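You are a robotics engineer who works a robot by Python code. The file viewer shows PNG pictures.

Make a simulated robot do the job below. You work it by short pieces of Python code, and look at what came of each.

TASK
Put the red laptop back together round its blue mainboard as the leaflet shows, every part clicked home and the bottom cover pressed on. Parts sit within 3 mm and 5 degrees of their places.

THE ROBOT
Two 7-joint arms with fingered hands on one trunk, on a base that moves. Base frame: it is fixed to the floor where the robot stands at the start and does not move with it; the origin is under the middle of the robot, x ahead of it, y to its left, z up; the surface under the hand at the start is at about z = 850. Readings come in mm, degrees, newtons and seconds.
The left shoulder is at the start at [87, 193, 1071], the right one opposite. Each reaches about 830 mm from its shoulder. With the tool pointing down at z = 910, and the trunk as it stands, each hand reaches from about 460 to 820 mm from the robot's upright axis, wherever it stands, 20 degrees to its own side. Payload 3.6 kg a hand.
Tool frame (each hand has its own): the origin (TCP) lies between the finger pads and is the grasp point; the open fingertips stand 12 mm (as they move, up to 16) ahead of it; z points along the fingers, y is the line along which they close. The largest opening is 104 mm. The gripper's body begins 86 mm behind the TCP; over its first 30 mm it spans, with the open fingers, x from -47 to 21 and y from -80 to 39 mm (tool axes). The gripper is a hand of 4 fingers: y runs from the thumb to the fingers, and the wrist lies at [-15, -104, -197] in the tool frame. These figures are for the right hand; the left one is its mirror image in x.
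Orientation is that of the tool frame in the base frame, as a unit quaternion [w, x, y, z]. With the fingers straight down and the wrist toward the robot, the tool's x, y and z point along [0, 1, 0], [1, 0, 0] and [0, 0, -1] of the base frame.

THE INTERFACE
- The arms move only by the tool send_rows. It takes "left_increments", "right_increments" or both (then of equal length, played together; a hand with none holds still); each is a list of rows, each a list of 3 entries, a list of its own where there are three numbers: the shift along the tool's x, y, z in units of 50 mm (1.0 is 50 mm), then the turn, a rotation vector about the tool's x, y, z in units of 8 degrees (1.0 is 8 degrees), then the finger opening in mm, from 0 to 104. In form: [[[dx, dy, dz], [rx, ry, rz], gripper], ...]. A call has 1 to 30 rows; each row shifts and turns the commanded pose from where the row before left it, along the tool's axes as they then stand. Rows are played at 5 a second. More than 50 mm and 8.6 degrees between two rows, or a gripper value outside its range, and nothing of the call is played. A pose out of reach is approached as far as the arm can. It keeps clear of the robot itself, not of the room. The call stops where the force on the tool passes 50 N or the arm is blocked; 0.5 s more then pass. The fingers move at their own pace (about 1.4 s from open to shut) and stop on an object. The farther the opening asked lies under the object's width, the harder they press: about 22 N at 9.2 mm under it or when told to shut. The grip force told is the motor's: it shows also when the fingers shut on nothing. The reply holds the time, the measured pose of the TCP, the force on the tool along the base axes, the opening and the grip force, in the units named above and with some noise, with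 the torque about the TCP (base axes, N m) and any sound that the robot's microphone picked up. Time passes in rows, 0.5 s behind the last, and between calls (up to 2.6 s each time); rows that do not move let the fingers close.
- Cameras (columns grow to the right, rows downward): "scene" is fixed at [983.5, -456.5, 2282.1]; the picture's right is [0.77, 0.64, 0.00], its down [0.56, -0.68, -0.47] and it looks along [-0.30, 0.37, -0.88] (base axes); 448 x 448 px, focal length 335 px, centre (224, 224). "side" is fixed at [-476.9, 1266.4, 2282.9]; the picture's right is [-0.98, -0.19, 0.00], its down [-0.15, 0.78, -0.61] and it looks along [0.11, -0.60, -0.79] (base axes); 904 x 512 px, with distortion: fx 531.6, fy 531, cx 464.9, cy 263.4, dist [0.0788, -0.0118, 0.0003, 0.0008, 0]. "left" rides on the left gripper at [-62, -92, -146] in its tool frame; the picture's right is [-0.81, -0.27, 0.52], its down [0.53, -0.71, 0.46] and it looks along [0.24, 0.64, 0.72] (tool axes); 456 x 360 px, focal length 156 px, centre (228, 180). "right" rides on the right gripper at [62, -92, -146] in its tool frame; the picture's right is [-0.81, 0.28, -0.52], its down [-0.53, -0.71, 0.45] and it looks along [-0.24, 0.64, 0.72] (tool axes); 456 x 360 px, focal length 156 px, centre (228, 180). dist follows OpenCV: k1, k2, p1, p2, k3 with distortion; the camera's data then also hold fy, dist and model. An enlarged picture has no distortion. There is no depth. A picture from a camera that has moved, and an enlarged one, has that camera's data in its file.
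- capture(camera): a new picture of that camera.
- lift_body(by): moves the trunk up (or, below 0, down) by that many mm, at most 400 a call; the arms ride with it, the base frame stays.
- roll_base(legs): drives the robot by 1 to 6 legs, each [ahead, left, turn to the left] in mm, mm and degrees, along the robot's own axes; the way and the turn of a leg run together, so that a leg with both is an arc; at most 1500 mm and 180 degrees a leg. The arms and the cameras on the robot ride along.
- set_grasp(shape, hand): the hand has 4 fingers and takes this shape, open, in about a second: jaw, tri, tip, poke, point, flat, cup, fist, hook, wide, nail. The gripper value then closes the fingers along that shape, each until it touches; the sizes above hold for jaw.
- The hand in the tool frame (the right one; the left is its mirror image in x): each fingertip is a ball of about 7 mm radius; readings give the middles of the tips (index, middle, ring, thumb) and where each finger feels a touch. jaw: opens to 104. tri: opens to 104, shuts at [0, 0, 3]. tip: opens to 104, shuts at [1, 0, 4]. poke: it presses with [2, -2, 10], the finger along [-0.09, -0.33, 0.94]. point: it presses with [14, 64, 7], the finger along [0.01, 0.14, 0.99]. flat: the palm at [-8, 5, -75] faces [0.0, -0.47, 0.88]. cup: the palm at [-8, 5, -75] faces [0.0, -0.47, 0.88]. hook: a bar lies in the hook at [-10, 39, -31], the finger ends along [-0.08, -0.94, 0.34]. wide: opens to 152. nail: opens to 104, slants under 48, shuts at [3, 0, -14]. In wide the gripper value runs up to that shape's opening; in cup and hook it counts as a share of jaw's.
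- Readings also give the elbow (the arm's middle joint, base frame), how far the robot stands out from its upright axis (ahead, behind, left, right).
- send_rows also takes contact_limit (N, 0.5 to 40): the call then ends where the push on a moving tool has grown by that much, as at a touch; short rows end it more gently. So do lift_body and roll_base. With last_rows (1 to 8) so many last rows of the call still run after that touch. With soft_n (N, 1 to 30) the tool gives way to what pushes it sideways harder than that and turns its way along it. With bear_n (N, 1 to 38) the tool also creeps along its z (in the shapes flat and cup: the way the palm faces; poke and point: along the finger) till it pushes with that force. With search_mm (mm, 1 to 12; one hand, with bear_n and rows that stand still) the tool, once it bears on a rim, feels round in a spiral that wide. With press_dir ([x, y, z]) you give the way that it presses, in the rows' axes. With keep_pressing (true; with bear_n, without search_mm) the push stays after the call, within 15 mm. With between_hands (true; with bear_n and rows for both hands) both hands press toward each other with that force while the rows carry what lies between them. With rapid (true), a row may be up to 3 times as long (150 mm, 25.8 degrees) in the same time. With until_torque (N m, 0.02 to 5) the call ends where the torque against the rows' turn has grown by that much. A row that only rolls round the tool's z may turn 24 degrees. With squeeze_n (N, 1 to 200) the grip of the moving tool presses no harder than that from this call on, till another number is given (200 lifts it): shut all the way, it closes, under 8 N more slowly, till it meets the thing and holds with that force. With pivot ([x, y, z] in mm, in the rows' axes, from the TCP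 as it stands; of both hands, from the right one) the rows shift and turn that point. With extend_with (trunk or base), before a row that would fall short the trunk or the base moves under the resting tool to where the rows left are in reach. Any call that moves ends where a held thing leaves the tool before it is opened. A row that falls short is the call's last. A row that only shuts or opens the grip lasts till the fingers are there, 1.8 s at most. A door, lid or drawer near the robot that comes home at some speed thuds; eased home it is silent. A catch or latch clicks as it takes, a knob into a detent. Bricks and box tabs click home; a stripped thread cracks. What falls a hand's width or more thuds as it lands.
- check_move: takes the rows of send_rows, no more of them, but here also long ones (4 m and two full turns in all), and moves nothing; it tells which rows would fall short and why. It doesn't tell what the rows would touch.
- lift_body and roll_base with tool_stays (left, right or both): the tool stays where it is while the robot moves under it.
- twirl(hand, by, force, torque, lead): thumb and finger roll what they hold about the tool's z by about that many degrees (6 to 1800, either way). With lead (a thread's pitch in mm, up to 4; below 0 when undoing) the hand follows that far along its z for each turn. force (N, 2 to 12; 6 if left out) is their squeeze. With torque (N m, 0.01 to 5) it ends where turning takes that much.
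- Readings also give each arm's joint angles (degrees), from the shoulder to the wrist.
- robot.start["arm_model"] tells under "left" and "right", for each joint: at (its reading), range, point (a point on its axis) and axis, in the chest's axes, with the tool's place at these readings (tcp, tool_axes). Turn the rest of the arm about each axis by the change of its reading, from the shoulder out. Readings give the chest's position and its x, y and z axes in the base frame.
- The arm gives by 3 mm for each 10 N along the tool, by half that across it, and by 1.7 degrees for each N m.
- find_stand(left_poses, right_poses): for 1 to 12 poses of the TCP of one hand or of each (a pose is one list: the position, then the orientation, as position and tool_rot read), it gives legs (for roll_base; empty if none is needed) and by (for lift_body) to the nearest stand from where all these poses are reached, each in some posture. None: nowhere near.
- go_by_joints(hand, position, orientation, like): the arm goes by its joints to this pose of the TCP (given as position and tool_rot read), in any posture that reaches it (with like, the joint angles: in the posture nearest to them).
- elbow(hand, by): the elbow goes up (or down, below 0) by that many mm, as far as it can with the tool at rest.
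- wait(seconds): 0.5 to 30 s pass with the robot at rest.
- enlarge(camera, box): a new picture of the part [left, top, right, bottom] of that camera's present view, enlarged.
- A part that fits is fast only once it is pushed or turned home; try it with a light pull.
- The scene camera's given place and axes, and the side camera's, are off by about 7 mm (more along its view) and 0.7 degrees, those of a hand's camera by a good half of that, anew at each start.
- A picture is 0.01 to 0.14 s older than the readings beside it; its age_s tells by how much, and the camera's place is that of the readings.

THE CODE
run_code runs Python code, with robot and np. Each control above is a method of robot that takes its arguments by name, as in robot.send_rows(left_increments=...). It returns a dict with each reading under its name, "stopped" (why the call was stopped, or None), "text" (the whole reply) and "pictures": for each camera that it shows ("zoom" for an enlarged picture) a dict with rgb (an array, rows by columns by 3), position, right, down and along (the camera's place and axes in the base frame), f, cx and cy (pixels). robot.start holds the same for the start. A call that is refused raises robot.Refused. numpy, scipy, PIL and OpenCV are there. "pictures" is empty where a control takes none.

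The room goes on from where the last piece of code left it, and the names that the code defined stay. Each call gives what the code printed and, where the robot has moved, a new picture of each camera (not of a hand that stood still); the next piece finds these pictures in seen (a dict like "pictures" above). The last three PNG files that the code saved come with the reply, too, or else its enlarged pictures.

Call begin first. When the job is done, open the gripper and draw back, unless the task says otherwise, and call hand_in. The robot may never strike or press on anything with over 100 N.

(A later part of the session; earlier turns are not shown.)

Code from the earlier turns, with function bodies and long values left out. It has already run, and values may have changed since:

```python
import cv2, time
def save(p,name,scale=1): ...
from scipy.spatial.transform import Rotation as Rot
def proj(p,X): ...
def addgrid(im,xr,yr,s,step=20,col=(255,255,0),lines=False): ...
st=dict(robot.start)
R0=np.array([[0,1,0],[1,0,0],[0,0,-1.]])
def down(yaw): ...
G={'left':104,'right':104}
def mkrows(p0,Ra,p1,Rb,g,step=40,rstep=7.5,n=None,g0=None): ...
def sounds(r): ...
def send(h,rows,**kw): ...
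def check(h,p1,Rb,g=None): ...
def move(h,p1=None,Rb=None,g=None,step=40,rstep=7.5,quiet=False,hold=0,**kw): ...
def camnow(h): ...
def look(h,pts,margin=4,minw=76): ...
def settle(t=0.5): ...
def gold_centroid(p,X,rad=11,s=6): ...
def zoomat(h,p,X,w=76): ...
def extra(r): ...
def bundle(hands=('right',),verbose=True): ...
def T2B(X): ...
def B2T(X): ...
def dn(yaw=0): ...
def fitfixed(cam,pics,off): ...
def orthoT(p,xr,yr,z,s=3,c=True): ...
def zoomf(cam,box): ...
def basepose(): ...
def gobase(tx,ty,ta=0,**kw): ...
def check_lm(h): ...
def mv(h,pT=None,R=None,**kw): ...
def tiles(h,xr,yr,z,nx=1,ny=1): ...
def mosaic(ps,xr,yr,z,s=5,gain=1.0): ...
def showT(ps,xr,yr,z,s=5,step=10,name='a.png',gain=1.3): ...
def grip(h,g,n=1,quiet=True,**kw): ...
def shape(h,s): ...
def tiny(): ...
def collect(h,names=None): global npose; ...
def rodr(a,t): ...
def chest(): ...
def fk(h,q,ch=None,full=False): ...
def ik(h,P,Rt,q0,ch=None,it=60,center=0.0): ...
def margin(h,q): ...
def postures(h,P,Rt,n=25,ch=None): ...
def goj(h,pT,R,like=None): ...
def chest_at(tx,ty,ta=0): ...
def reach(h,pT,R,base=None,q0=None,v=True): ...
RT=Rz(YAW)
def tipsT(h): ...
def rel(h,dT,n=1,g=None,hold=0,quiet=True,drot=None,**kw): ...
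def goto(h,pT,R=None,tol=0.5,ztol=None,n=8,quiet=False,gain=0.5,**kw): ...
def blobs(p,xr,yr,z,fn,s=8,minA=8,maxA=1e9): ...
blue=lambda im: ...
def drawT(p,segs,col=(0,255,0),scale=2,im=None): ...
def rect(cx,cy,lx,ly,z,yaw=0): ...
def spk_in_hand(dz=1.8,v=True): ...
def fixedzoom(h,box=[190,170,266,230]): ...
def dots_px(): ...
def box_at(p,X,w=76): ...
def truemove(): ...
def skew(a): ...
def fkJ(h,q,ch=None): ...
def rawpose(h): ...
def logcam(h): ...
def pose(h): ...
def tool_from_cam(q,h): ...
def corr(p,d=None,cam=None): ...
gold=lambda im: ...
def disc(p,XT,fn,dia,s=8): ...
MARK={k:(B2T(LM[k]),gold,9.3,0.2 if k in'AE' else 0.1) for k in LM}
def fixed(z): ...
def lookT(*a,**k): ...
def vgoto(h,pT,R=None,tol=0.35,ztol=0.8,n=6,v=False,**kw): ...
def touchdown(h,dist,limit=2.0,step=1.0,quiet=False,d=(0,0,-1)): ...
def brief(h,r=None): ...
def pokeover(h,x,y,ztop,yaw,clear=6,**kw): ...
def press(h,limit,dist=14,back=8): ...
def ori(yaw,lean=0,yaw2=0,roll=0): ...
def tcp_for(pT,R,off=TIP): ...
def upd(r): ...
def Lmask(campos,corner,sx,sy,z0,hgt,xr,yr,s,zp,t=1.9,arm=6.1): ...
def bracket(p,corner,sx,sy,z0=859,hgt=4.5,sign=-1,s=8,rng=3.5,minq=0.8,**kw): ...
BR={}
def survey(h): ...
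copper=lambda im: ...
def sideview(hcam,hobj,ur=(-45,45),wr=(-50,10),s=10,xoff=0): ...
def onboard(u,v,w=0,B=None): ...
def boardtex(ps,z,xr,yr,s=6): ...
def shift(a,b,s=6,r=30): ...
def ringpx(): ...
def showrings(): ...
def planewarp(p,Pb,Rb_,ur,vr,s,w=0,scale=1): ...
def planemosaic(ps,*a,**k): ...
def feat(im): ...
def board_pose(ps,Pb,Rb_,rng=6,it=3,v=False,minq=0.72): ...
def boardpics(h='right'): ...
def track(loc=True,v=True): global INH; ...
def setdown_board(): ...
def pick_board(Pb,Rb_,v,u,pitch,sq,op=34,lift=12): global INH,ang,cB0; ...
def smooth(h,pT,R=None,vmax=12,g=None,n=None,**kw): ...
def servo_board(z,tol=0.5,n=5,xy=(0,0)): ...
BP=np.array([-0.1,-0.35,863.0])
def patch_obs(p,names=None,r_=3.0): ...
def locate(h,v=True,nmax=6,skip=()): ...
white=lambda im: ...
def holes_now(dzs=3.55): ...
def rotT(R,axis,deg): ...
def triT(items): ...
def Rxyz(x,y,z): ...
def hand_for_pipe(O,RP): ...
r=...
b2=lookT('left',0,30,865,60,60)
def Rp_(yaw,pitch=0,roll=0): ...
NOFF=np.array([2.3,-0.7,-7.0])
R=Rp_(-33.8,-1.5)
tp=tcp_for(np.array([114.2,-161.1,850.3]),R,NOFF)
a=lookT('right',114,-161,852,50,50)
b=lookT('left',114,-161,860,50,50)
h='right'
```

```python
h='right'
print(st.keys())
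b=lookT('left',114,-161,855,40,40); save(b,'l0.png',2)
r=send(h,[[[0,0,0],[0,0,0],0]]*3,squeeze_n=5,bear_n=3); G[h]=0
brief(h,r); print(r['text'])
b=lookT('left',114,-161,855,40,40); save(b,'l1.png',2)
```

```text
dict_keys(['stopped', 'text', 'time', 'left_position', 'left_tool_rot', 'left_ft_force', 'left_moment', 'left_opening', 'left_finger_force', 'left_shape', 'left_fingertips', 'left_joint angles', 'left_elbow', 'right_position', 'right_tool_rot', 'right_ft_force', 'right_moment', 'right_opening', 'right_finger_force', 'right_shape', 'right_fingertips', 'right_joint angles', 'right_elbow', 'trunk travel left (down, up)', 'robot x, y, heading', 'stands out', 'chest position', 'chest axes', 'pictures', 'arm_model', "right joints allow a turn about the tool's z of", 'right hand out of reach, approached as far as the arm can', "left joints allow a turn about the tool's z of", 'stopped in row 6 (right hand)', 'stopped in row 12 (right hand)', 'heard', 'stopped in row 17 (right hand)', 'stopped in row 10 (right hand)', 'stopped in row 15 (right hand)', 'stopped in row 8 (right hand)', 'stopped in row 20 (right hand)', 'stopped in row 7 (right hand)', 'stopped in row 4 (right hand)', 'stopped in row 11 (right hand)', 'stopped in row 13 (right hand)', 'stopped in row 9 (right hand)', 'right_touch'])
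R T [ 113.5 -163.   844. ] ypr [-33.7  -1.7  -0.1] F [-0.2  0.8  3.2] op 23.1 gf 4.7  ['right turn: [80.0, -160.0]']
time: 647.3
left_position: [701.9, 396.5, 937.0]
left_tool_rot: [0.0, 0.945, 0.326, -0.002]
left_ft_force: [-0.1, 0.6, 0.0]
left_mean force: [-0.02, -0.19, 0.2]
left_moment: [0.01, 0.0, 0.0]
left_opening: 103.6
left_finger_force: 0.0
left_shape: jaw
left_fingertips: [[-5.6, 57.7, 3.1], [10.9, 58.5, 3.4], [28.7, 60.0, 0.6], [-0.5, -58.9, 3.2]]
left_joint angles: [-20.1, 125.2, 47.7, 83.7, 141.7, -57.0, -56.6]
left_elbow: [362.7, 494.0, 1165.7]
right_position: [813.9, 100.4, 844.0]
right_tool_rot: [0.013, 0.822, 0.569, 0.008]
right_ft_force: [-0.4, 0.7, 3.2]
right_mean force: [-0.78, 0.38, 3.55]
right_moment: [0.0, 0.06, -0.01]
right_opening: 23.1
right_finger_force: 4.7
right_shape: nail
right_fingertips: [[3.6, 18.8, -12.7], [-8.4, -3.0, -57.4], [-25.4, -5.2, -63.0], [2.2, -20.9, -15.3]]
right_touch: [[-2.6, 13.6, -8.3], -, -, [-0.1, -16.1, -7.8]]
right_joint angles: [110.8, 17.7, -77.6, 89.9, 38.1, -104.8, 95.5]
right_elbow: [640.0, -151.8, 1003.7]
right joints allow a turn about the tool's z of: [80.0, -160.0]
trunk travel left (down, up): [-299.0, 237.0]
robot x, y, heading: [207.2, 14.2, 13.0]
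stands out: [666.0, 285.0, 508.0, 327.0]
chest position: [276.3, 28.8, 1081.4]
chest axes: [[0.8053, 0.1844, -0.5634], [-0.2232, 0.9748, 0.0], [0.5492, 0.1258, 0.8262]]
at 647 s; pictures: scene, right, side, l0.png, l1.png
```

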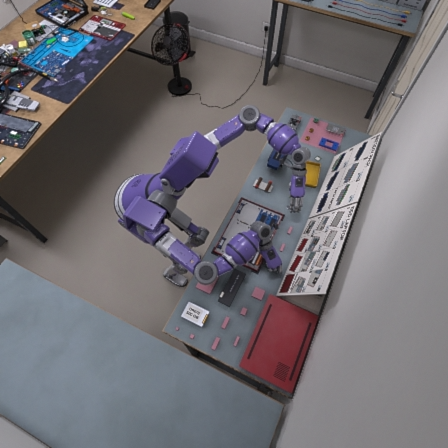

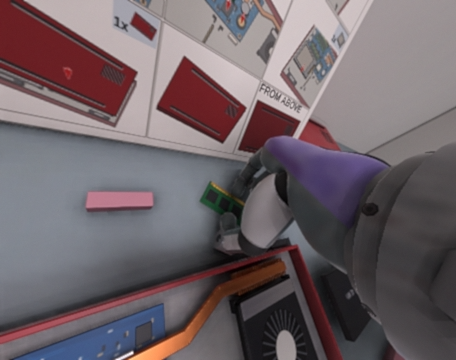

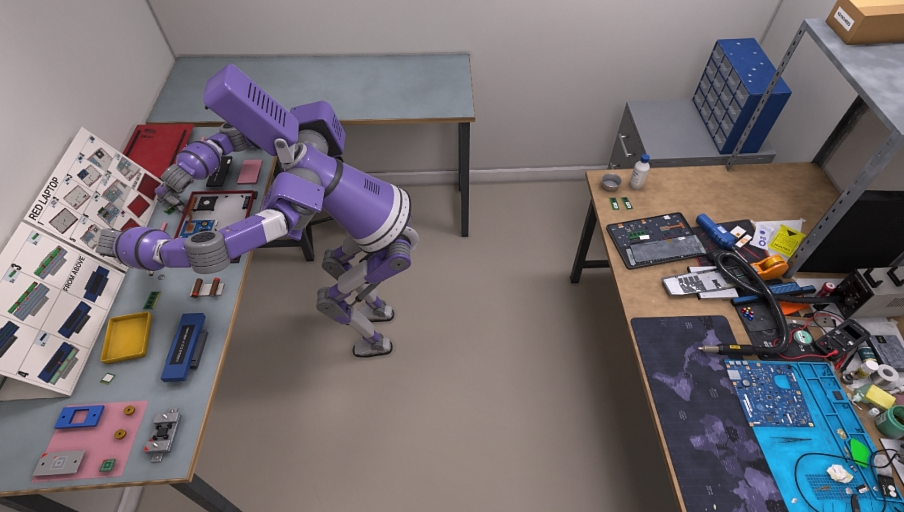

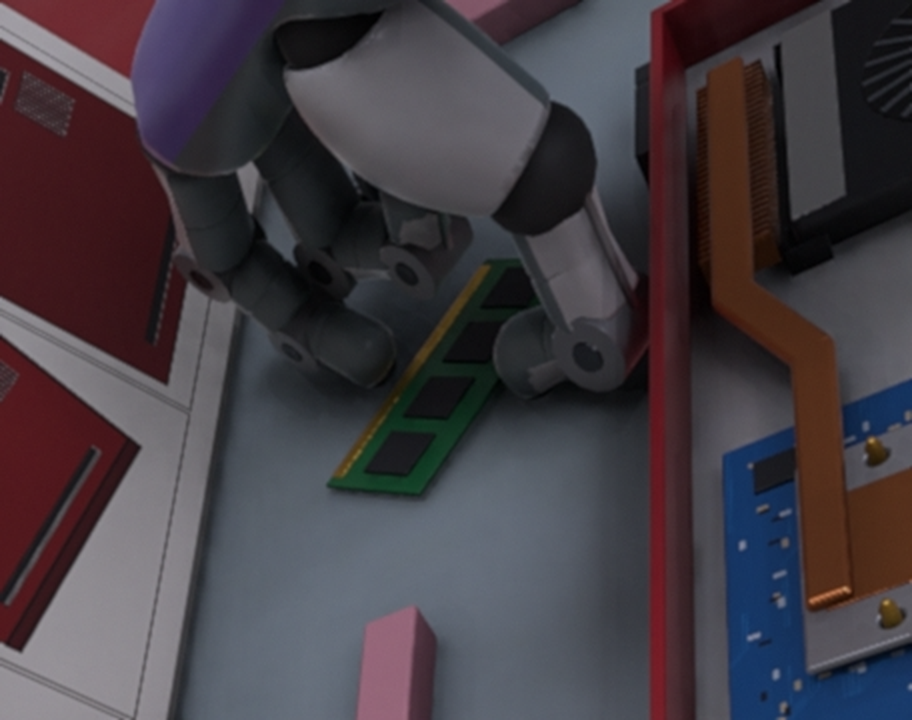

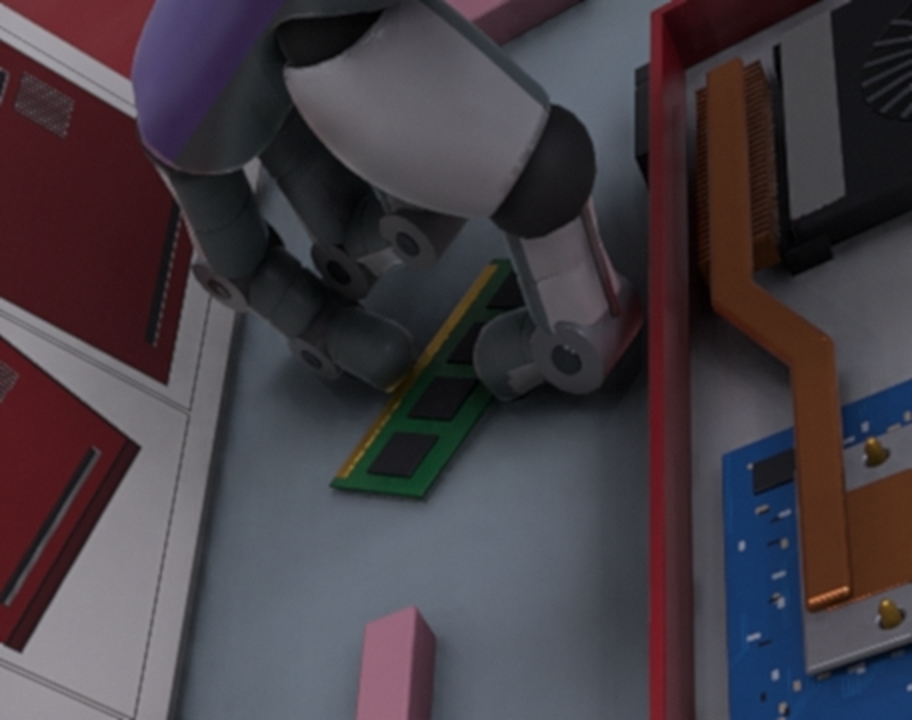

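```python
h='right'
r=rel(h,(0,0,16),n=4,quiet=False)
b=lookT('left',114,-161,865,40,40); save(b,'l0.png',2)
r=rel(h,(0,0,30),n=4,quiet=False)
print(st['right_touch'],st['right_fingertips'])
b=lookT('left',114,-161,895,40,40); save(b,'l1.png',2)
```

```text
R T [ 113.8 -163.9  858.5] ypr [-33.8  -1.8  -0.2] F [-0.2  0.3  0.5] op 23.0 gf 5.4  ['right turn: [80.0, -160.0]']
R T [ 113.3 -164.6  888.3] ypr [-33.7  -1.8  -0.1] F [0.4 0.1 0.4] op 23.0 gf 5.2  ['right turn: [80.0, -160.0]']
[[-2.1, 13.9, -8.4], None, None, [-0.4, -15.2, -7.2]] [[2.9, 17.9, -12.7], [-8.4, -3.0, -57.4], [-25.1, -5.9, -63.2], [3.7, -20.8, -14.4]]
at 650 s; pictures: scene, right, side, l0.png, l1.png
```

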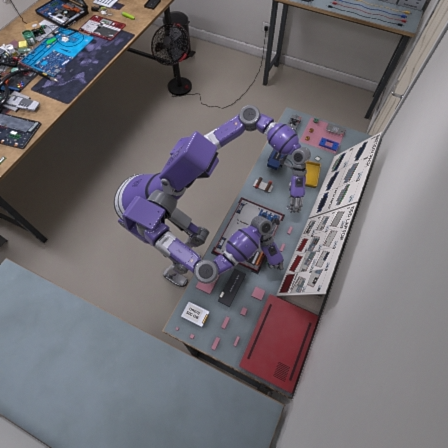

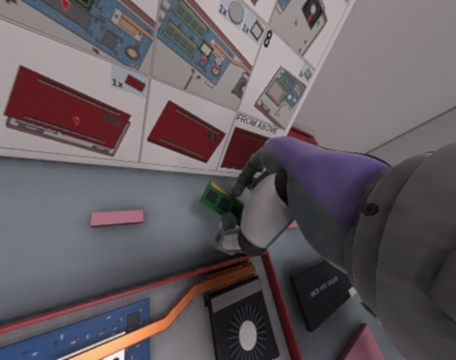

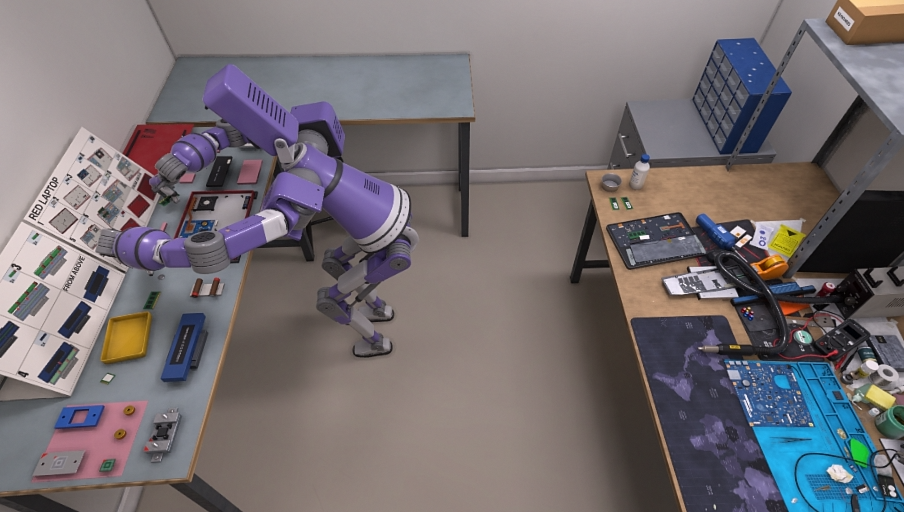

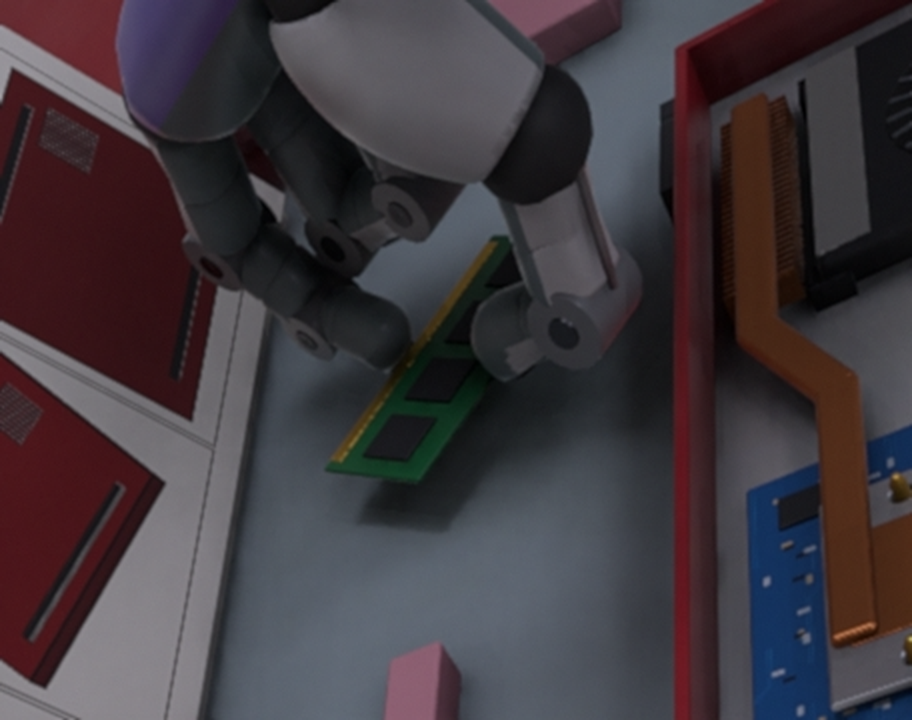

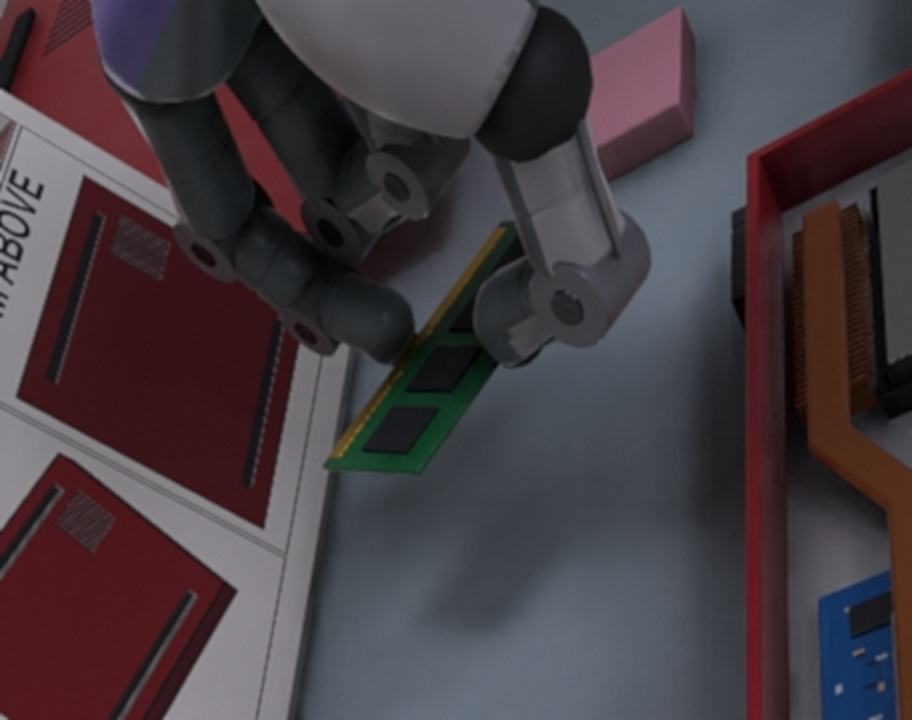

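```python
from scipy.optimize import least_squares
from scipy.ndimage import map_coordinates, gaussian_filter
def greenish(im):
    im=im.astype(float); return (im[...,1]-im[...,2])/(im[...,1]+im[...,2]+10)
def boxfit(pics,O,RP,dims,fn,thr_in=0.1,minstep=0.1,rng=(3,1.5,1.0),prior=(3,3,2,3,3,3),v=True,name='fit.png',sp=1.5,fitdims=False):
    "box with top-face centre O, rotation RP (T frame), dims (lx,ly,lz); fn(rgb)->score high on the part"
    O=np.array(O,float); O0=O.copy(); R00=RP.copy(); lx,ly,lz=dims
    cs=[corr(p) for p in pics]; S=[gaussian_filter(fn(p['rgb']),0.6) for p in pics]
    x=np.zeros(8)
    def pose_(x): return O0+x[:3], Rot.from_rotvec(np.radians(x[3:6])).as_matrix()@R00
    def P(c,XT): return proj(c,np.array([T2B(q) for q in np.atleast_2d(XT)]))
    for w in rng:
        O,RP=pose_(x); obs=[]
        for ci,c in enumerate(cs):
            cT=B2T(c['position'])
            for n,t,hl,hw in (((1,0,0),(0,1,0),ly/2,lx/2),((-1,0,0),(0,1,0),ly/2,lx/2),((0,1,0),(1,0,0),lx/2,ly/2),((0,-1,0),(1,0,0),lx/2,ly/2)):
                n=np.array(n,float); t=np.array(t,float)
                for u in np.arange(-hl+1.5,hl-1.4,sp):
                    L=n*hw+t*u
                    if (RP@n)@(cT-(O+RP@L))>0: L=L+[0,0,-lz]
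                    Ld=L+n*(x[6]*abs(n[0])+x[7]*abs(n[1]))/2
                    ds=np.linspace(-w-1.2,w+1.2,41)
                    uv=P(c,O+(Ld+ds[:,None]*n)@RP.T)
                    H,W=S[ci].shape
                    if uv.min()<1 or uv[:,0].max()>W-2 or uv[:,1].max()>H-2: continue
                    pr=map_coordinates(S[ci],[uv[:,1]-0.5,uv[:,0]-0.5],order=1)
                    k=max(2,int(0.6/(ds[1]-ds[0])))
                    g=pr[:-2*k]-pr[2*k:]
                    ok=(pr[:-2*k]>thr_in)&(pr[2*k:]<thr_in)
                    g=np.where(ok,g,0); j=int(np.argmax(g))
                    if g[j]<minstep: continue
                    mid=(pr[j]+pr[j+2*k])/2; seg=pr[j:j+2*k+1]; i=int(np.argmax(seg<mid))
                    if i==0: continue
                    fr=(seg[i-1]-mid)/(seg[i-1]-seg[i]); jj=j+i-1+fr
                    q=np.array([np.interp(jj,np.arange(41),uv[:,0]),np.interp(jj,np.arange(41),uv[:,1])])
                    tt=P(c,O+(np.array([Ld+t,Ld-t]))@RP.T); tt=tt[0]-tt[1]; tt/=np.linalg.norm(tt); nn=np.array([-tt[1],tt[0]])
                    sc=np.linalg.norm(cT-O)/c['f']
                    obs.append((ci,L,q,nn,sc,n))
        by=[[o for o in obs if o[0]==ci] for ci in range(len(cs))]
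        def res(x):
            O,RP=pose_(x); out=[]
            for ci,ob in enumerate(by):
                if not ob: continue
                L=np.array([o[1]+o[5]*(x[6]*abs(o[5][0])+x[7]*abs(o[5][1]))/2 for o in ob]); uv=P(cs[ci],O+L@RP.T)
                out.append(np.sum((uv-np.array([o[2] for o in ob]))*np.array([o[3] for o in ob]),1)*ob[0][4]/0.2)
            out.append(x[:6]/np.array(prior)); out.append(x[6:]/(1.0 if fitdims else 0.01))
            return np.concatenate(out)
        s=least_squares(res,x,loss='soft_l1' if w>1.2 else 'cauchy'); x=s.x
    O,RP=pose_(x); e=Rot.from_matrix(RP).as_euler('xyz',degrees=True)
    if v: print('box',O,'roll,pitch,yaw',np.round(e,2),'n',[len(b_) for b_ in by],'med res',round(float(np.median(np.abs(s.fun[:-8])))*0.2,2),'ddims',x[6:])
    if name:
        ims=[]
        for ci,c in enumerate(cs):
            im=cv2.resize(np.clip(pics[ci]['rgb']*1.3,0,255).astype(np.uint8),None,fx=2,fy=2,interpolation=cv2.INTER_CUBIC)
            C=np.array([[lx/2,ly/2,0],[lx/2,-ly/2,0],[-lx/2,-ly/2,0],[-lx/2,ly/2,0]])
            for q in P(c,O+C@RP.T): cv2.drawMarker(im,tuple(int(round(t_)) for t_ in q*2),(255,0,255),cv2.MARKER_CROSS,9,1)
            for o in by[ci]: cv2.circle(im,tuple(int(round(t_)) for t_ in o[2]*2),1,(255,255,0),-1)
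            ims.append(im)
        Hh=max(i.shape[0] for i in ims); ims=[np.pad(i,((0,Hh-i.shape[0]),(0,0),(0,0))) for i in ims]
        from PIL import Image
        Image.fromarray(np.hstack(ims)).save(name)
    return O,RP
G['left']=15; grip('left',15,2)
h='right'
rel(h,(0,0,15),n=3)
R=Rp_(0,-1.5)
tp=tcp_for(np.array([28.2,30.0,890]),R,np.array([2.3,-0.7,-8.0])); print(tp)
mv(h,(60,-100,903),Rp_(-15,-1.5),step=10,rstep=3)
mv(h,tp+[0,0,15],R,step=10,rstep=3)
mv(h,tp,R,step=5)
tcp,Rl=locate('right'); locate('left')
a=lookT('right',28,30,890,30,45); b=lookT('left',28,30,890,30,45)
RAMD=(29.8,67.2,1.0)
O,RP=boxfit([a,b],(28.2,30,890.5),np.eye(3),RAMD,greenish,rng=(4,2,1),fitdims=True)
```

```text
[ 29.11  27.7  882.02]
R T [  60.4 -100.6  903.5] ypr [-15.   -1.5  -0.1] F [-0.1 -0.4 -0.1] op 23.0 gf 5.3  ['right turn: [100.0, -170.0]']
R T [ 28.9  26.7 897.5] ypr [ 0.  -1.4 -0.2] F [ 0.4  0.5 -0.4] op 23.0 gf 5.1  ['right turn: [50.0, -140.0]']
R T [ 29.4  28.5 880. ] ypr [ 0.  -1.4 -0.1] F [-0.2  0.7  0.3] op 23.0 gf 4.6  ['right turn: [50.0, -140.0]']
 loc 7 drfl bafl HUB rms 0.57 TCP [ 29.46  27.68 880.61] ypr [ 0.1  -1.29 -0.03] est [ 29.4  28.5 880. ]
 loc 6 drfl drnl S1 rms 0.71 TCP [ 70.7  149.95 936.18] ypr [-65.11  -0.06   0.01] est [ 71.4 150.5 936.8]
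box [ 27.4   30.72 887.43] roll,pitch,yaw [ 0.92 -3.45 -0.82] n [72, 88] med res 0.15 ddims [-0.   -1.16]
at 660 s; pictures: scene, right, left, side, fit.png
```

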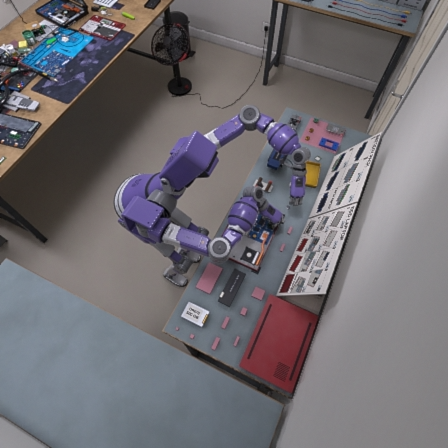

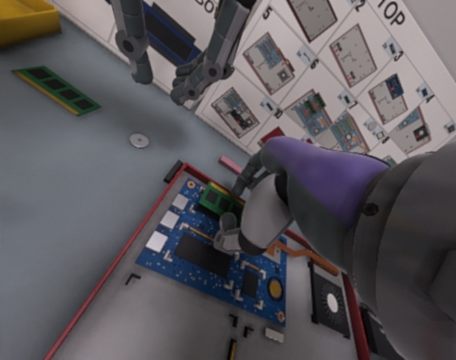

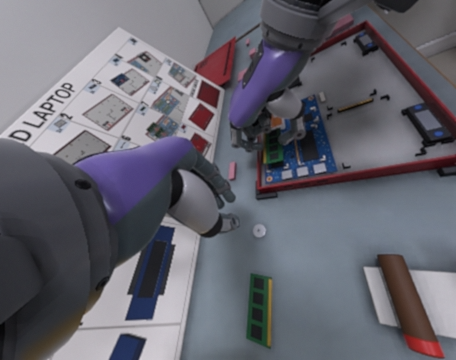

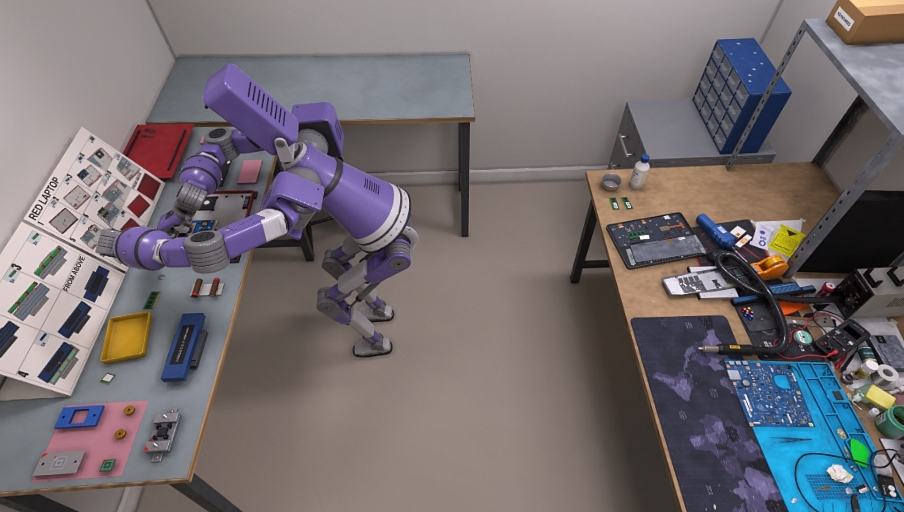

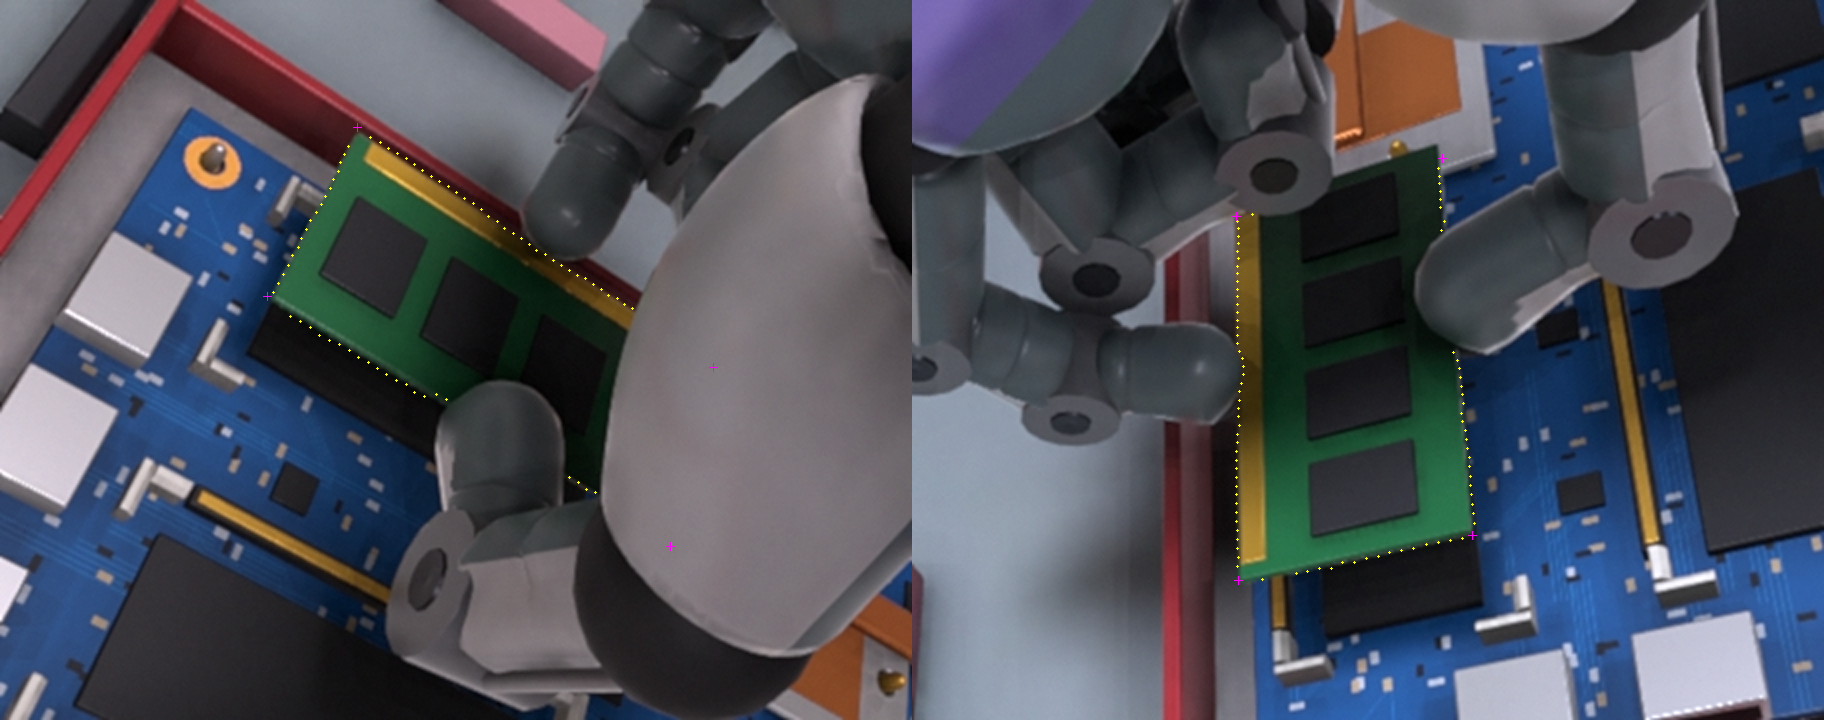

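```python
RAMD=(29.9,67.5,1.0)
O,RP=boxfit([a,b],(27.4,29.6,888),RP,RAMD,greenish,thr_in=0.07,minstep=0.07,rng=(4,2,1))
print(type(BP), len(BP), BP[:3] if hasattr(BP,'__getitem__') else None)
print(MARK.keys(), BR.keys())
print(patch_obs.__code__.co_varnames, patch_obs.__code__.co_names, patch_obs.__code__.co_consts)
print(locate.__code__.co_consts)
print(np.array(BP))
```

```text
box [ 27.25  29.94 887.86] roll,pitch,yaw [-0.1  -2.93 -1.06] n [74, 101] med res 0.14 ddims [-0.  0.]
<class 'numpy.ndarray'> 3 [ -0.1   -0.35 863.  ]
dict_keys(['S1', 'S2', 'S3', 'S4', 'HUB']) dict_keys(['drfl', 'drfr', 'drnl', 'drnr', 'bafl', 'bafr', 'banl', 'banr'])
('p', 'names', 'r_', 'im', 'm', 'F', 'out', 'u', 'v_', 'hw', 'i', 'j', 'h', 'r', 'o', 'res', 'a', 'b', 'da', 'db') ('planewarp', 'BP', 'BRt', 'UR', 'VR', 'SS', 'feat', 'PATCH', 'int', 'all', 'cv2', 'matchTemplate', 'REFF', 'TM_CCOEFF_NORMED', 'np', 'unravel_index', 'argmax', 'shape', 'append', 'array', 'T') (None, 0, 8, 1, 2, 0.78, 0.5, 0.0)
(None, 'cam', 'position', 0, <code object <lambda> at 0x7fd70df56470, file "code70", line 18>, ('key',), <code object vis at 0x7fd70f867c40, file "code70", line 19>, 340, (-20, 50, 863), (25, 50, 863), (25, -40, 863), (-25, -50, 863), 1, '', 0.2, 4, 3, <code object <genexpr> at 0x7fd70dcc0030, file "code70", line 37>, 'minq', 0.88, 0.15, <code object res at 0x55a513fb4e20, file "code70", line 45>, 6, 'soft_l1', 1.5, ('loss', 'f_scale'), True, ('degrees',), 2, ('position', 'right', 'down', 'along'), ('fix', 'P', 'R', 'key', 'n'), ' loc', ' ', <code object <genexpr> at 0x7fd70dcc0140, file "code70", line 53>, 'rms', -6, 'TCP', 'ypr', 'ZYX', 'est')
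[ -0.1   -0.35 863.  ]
at 660 s; pictures: fit.png
```

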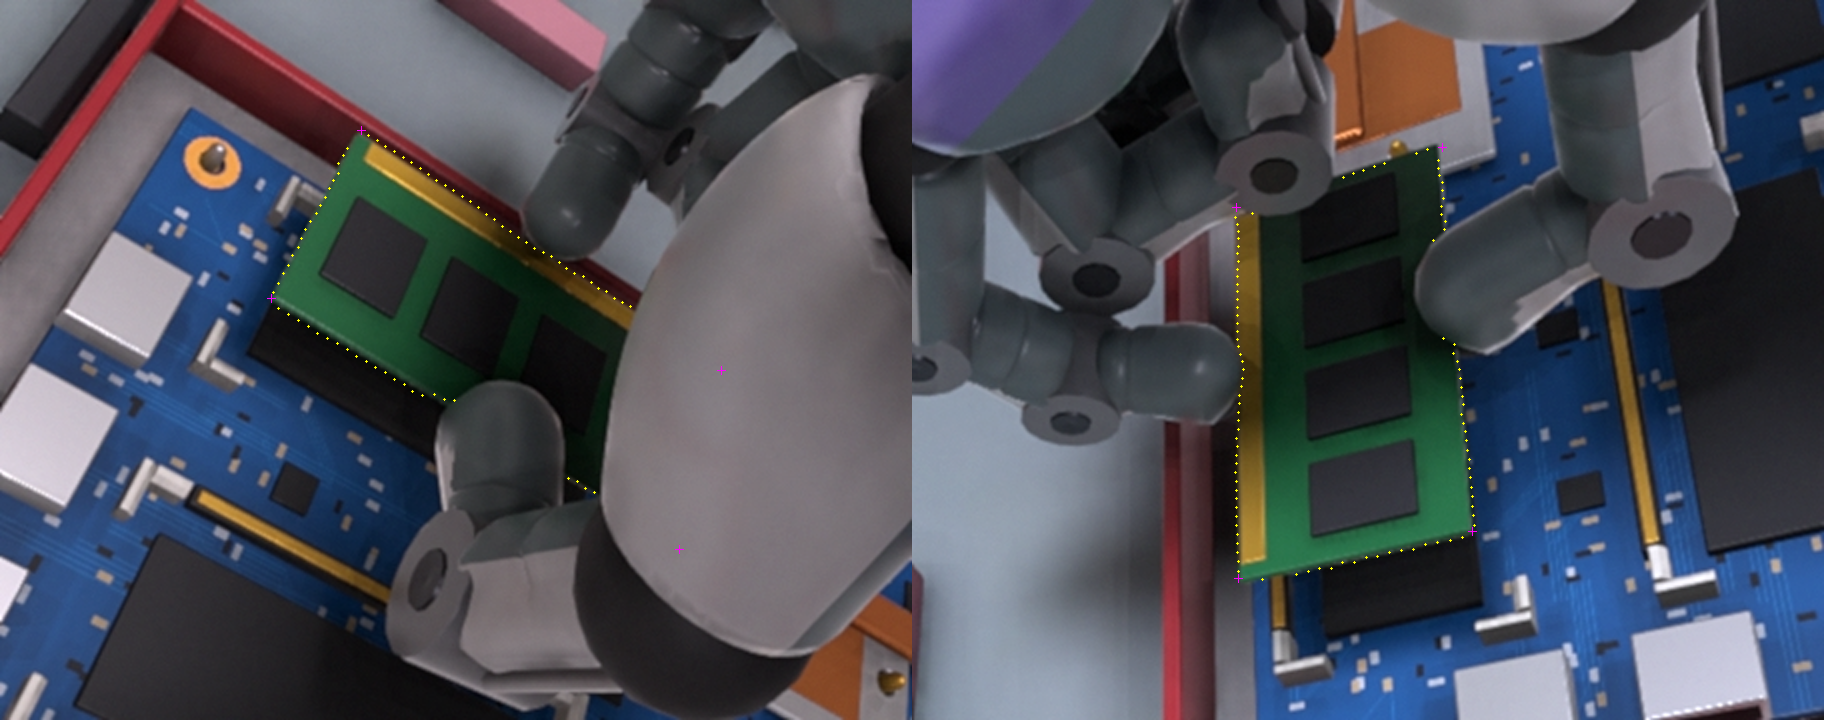

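```python
IH={}
def inhand(h,O,RP,tcp,Rl): IH[h]=(RP.T@(tcp-O), RP.T@RT.T@Rl)
def hand_for(h,O,RP): return np.array(O,float)+RP@IH[h][0], RT@RP@IH[h][1]
def part_from(h,tcp,Rl):
    RP=RT.T@Rl@IH[h][1].T; return tcp-RP@IH[h][0],RP
inhand('right',O,RP,tcp,Rl)
def pair(ps,xr,yr,z,s=10,step=5,name='a.png',segs=()):
    ims=[]
    for p_ in ps:
        im=showT([p_],xr,yr,z,s=s,step=step,name=None) if False else addgrid(mosaic([p_],xr,yr,z,s,1.3),xr,yr,s,step)
        im=np.ascontiguousarray(im['rgb'] if isinstance(im,dict) else im)
        for (x0,y0,x1,y1) in segs:
            cv2.rectangle(im,(int(round((yr[1]-y0)*s)),int(round((xr[1]-x0)*s))),(int(round((yr[1]-y1)*s)),int(round((xr[1]-x1)*s))),(0,255,0),1)
        ims.append(im)
    from PIL import Image
    Image.fromarray(np.hstack(ims)).save(name)
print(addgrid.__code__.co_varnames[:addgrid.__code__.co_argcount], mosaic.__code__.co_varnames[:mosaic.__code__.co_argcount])
a1=lookT('right',5,50,866,50,35); b1=lookT('left',5,30,866,50,45)
pair([a1,b1],(-45,52),(-12,72),867.4,s=9,segs=[(28.2-15.5,30-34.5,28.2+15.5,30+34.5),(-21.9-15.5,29.9-34.5,-21.9+15.5,29.9+34.5)])
```

```text
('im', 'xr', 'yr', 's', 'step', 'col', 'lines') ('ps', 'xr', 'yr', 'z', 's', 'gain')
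at 660 s; pictures: a.png
```

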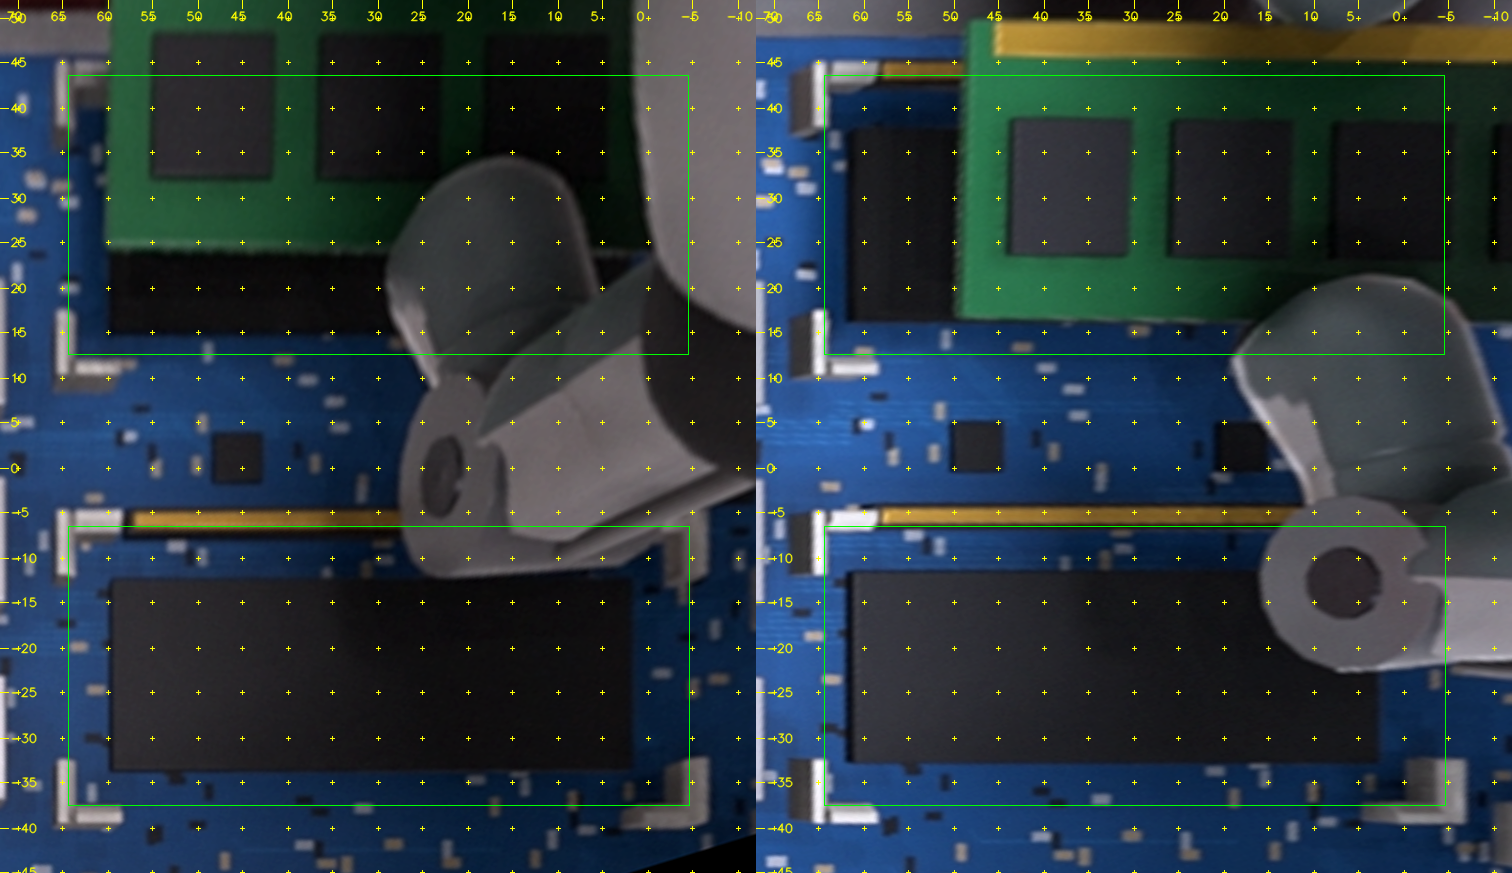

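```python
h='right'
RPt=Rxyz(0,-9,0); Ot=np.array([27.8,29.5,870.1])
tp,Rt=hand_for(h,Ot,RPt); print(tp)
mv(h,tp+[0,0,16],Rt,step=4,rstep=2)
mv(h,tp+[0,0,7],Rt,step=2,contact_limit=2)
vgoto(h,tp+[0,0,6],Rt,contact_limit=2)
tcp,Rl=locate('right'); locate('left')
a=lookT('right',28,30,876,30,45); b=lookT('left',28,30,876,30,45)
O,RP=part_from(h,tcp,Rl); print(O)
O,RP=boxfit([a,b],O,RP,RAMD,greenish,thr_in=0.07,minstep=0.07,rng=(2,1))
print(tipsT(h))
```

```text
[ 30.81  27.3  863.13]
R T [ 31.4  27.4 880.3] ypr [ 1.  -7.5 -0.1] F [-0.2 -0.5  0.5] op 23.0 gf 5.1  ['right turn: [60.0, -150.0]']
R T [ 31.   27.4 869.2] ypr [ 1.  -7.5 -0.2] F [0.9 1.  0. ] op 23.0 gf 4.6  ['right turn: [60.0, -150.0]']
 vgoto it 3 marks 7 TCP [ 30.97  27.23 869.32] err [-0.17  0.07 -0.19] rot [-0.09  0.05  0.04] F [-0.1, 0.0, 0.3]
 loc 4 drfl drfr HUB rms 0.6 TCP [ 30.98  27.23 869.32] ypr [ 1.12 -7.41  0.03] est [ 31.8  27.7 868.1]
 loc 5 drfl drnl S1 rms 0.79 TCP [ 70.76 150.03 936.2 ] ypr [-65.11  -0.06   0.01] est [ 71.9 150.4 936.9]
[ 27.96  29.42 876.29]
box [ 28.08  29.51 876.49] roll,pitch,yaw [-0.13 -8.5   0.18] n [74, 99] med res 0.13 ddims [-0.  0.]
[[ 47.86  30.92 883.  ]
 [ 21.57  19.23 924.65]
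 [ 18.24   2.48 930.05]
 [  9.29  29.83 879.59]]
at 664 s; pictures: scene, right, side, fit.png
```

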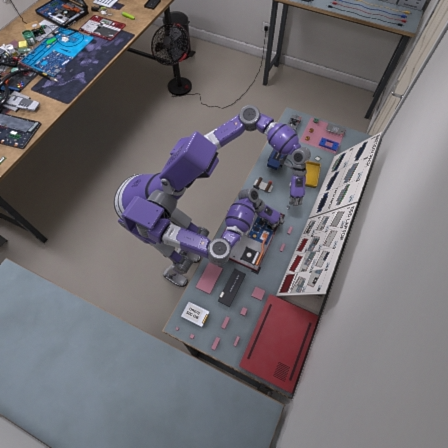

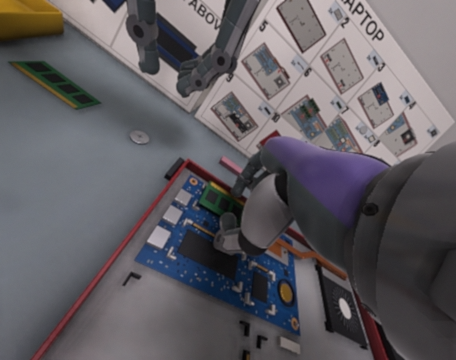

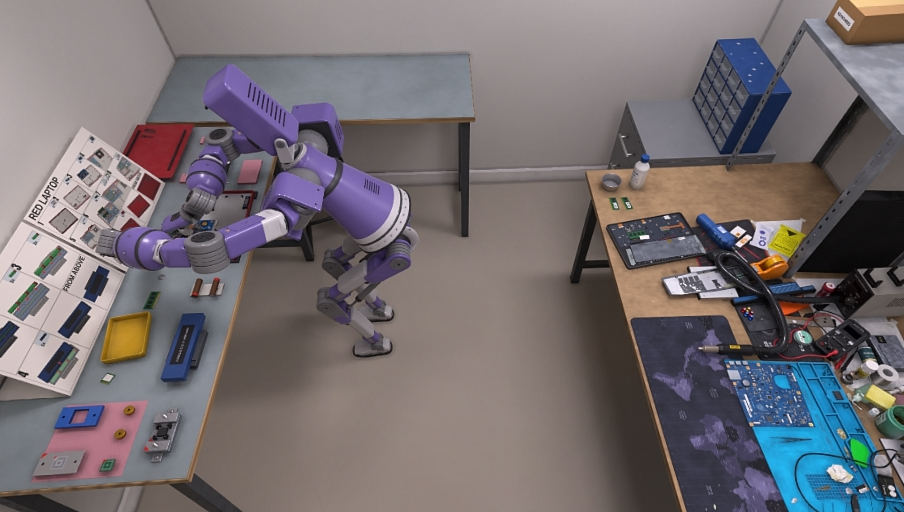

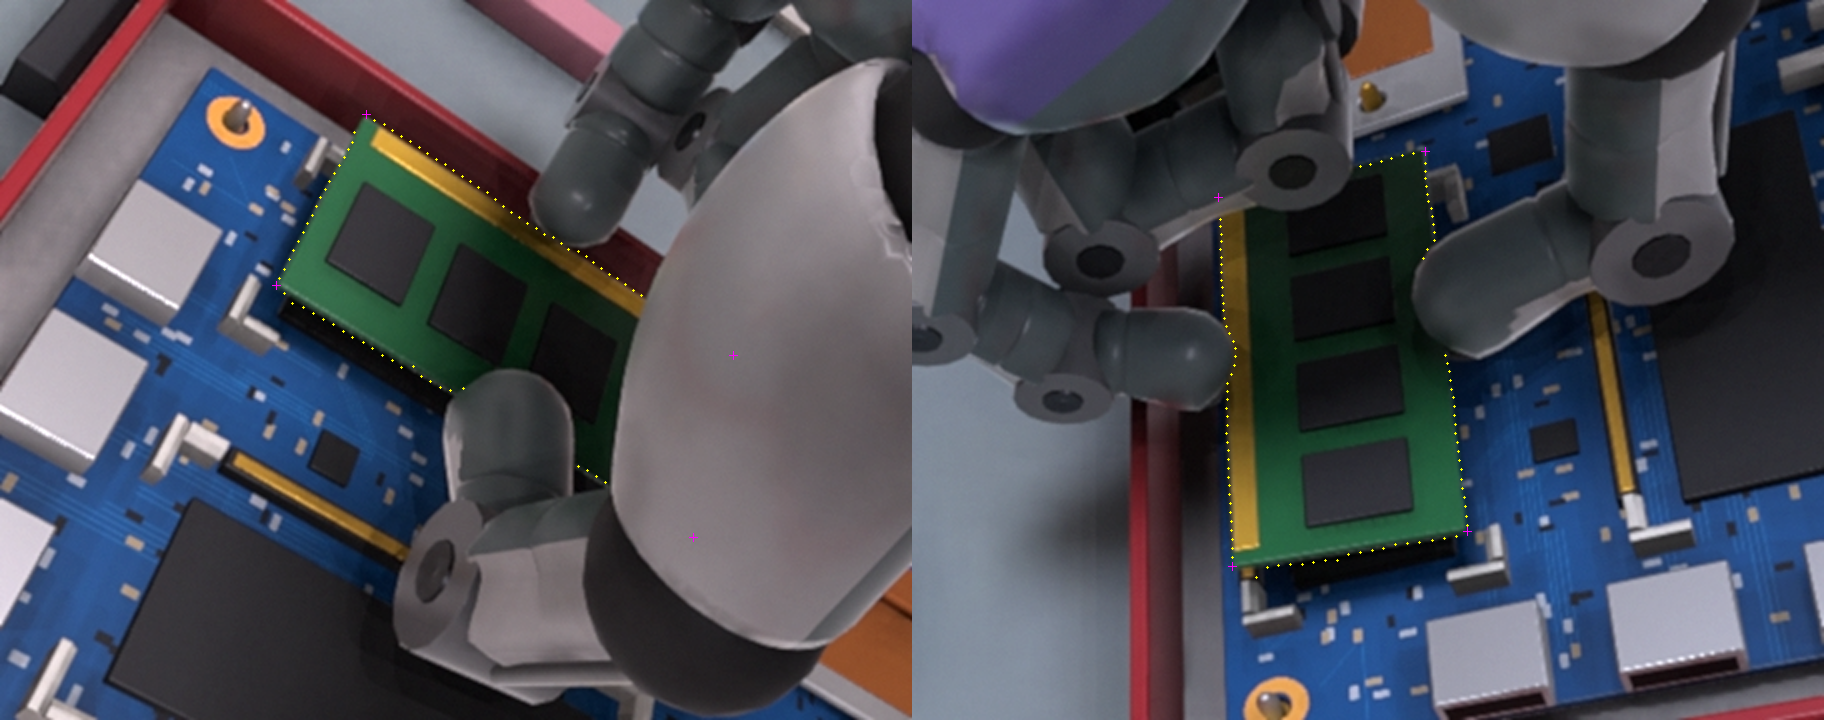

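```python
h='right'
inhand(h,O,RP,tcp,Rl)
touchdown(h,6,limit=1.5)
tcp,Rl=locate('right')
a=lookT('right',28,30,870,30,45); b=lookT('left',28,30,870,30,45)
O,RP=part_from(h,tcp,Rl); print(O)
O,RP=boxfit([a,b],O,RP,RAMD,greenish,thr_in=0.07,minstep=0.07,rng=(2,1))
print(tipsT(h), st['right_touch'])
```

```text
R T [ 31.8  27.5 862.5] ypr [ 1.  -7.4 -0.1] F [-1.2  1.  -1.8] op 23.0 gf 4.6  ['right turn: [60.0, -150.0]']
 loc 1 drfl drfr HUB rms 0.73 TCP [ 30.86  27.53 863.74] ypr [ 1.11 -7.35 -0.03] est [ 31.8  27.5 862.5]
[ 27.98  29.82 870.92]
box [ 27.9   29.82 871.03] roll,pitch,yaw [-1.37 -7.78 -0.49] n [74, 99] med res 0.19 ddims [ 0. -0.]
[[ 47.82  30.68 877.37]
 [ 21.51  19.   919.02]
 [ 18.17   2.25 924.42]
 [  9.25  29.64 873.97]] [[-2.0, 13.6, -8.6], None, None, [0.7, -15.1, -7.4]]
at 666 s; pictures: scene, right, side, fit.png
```

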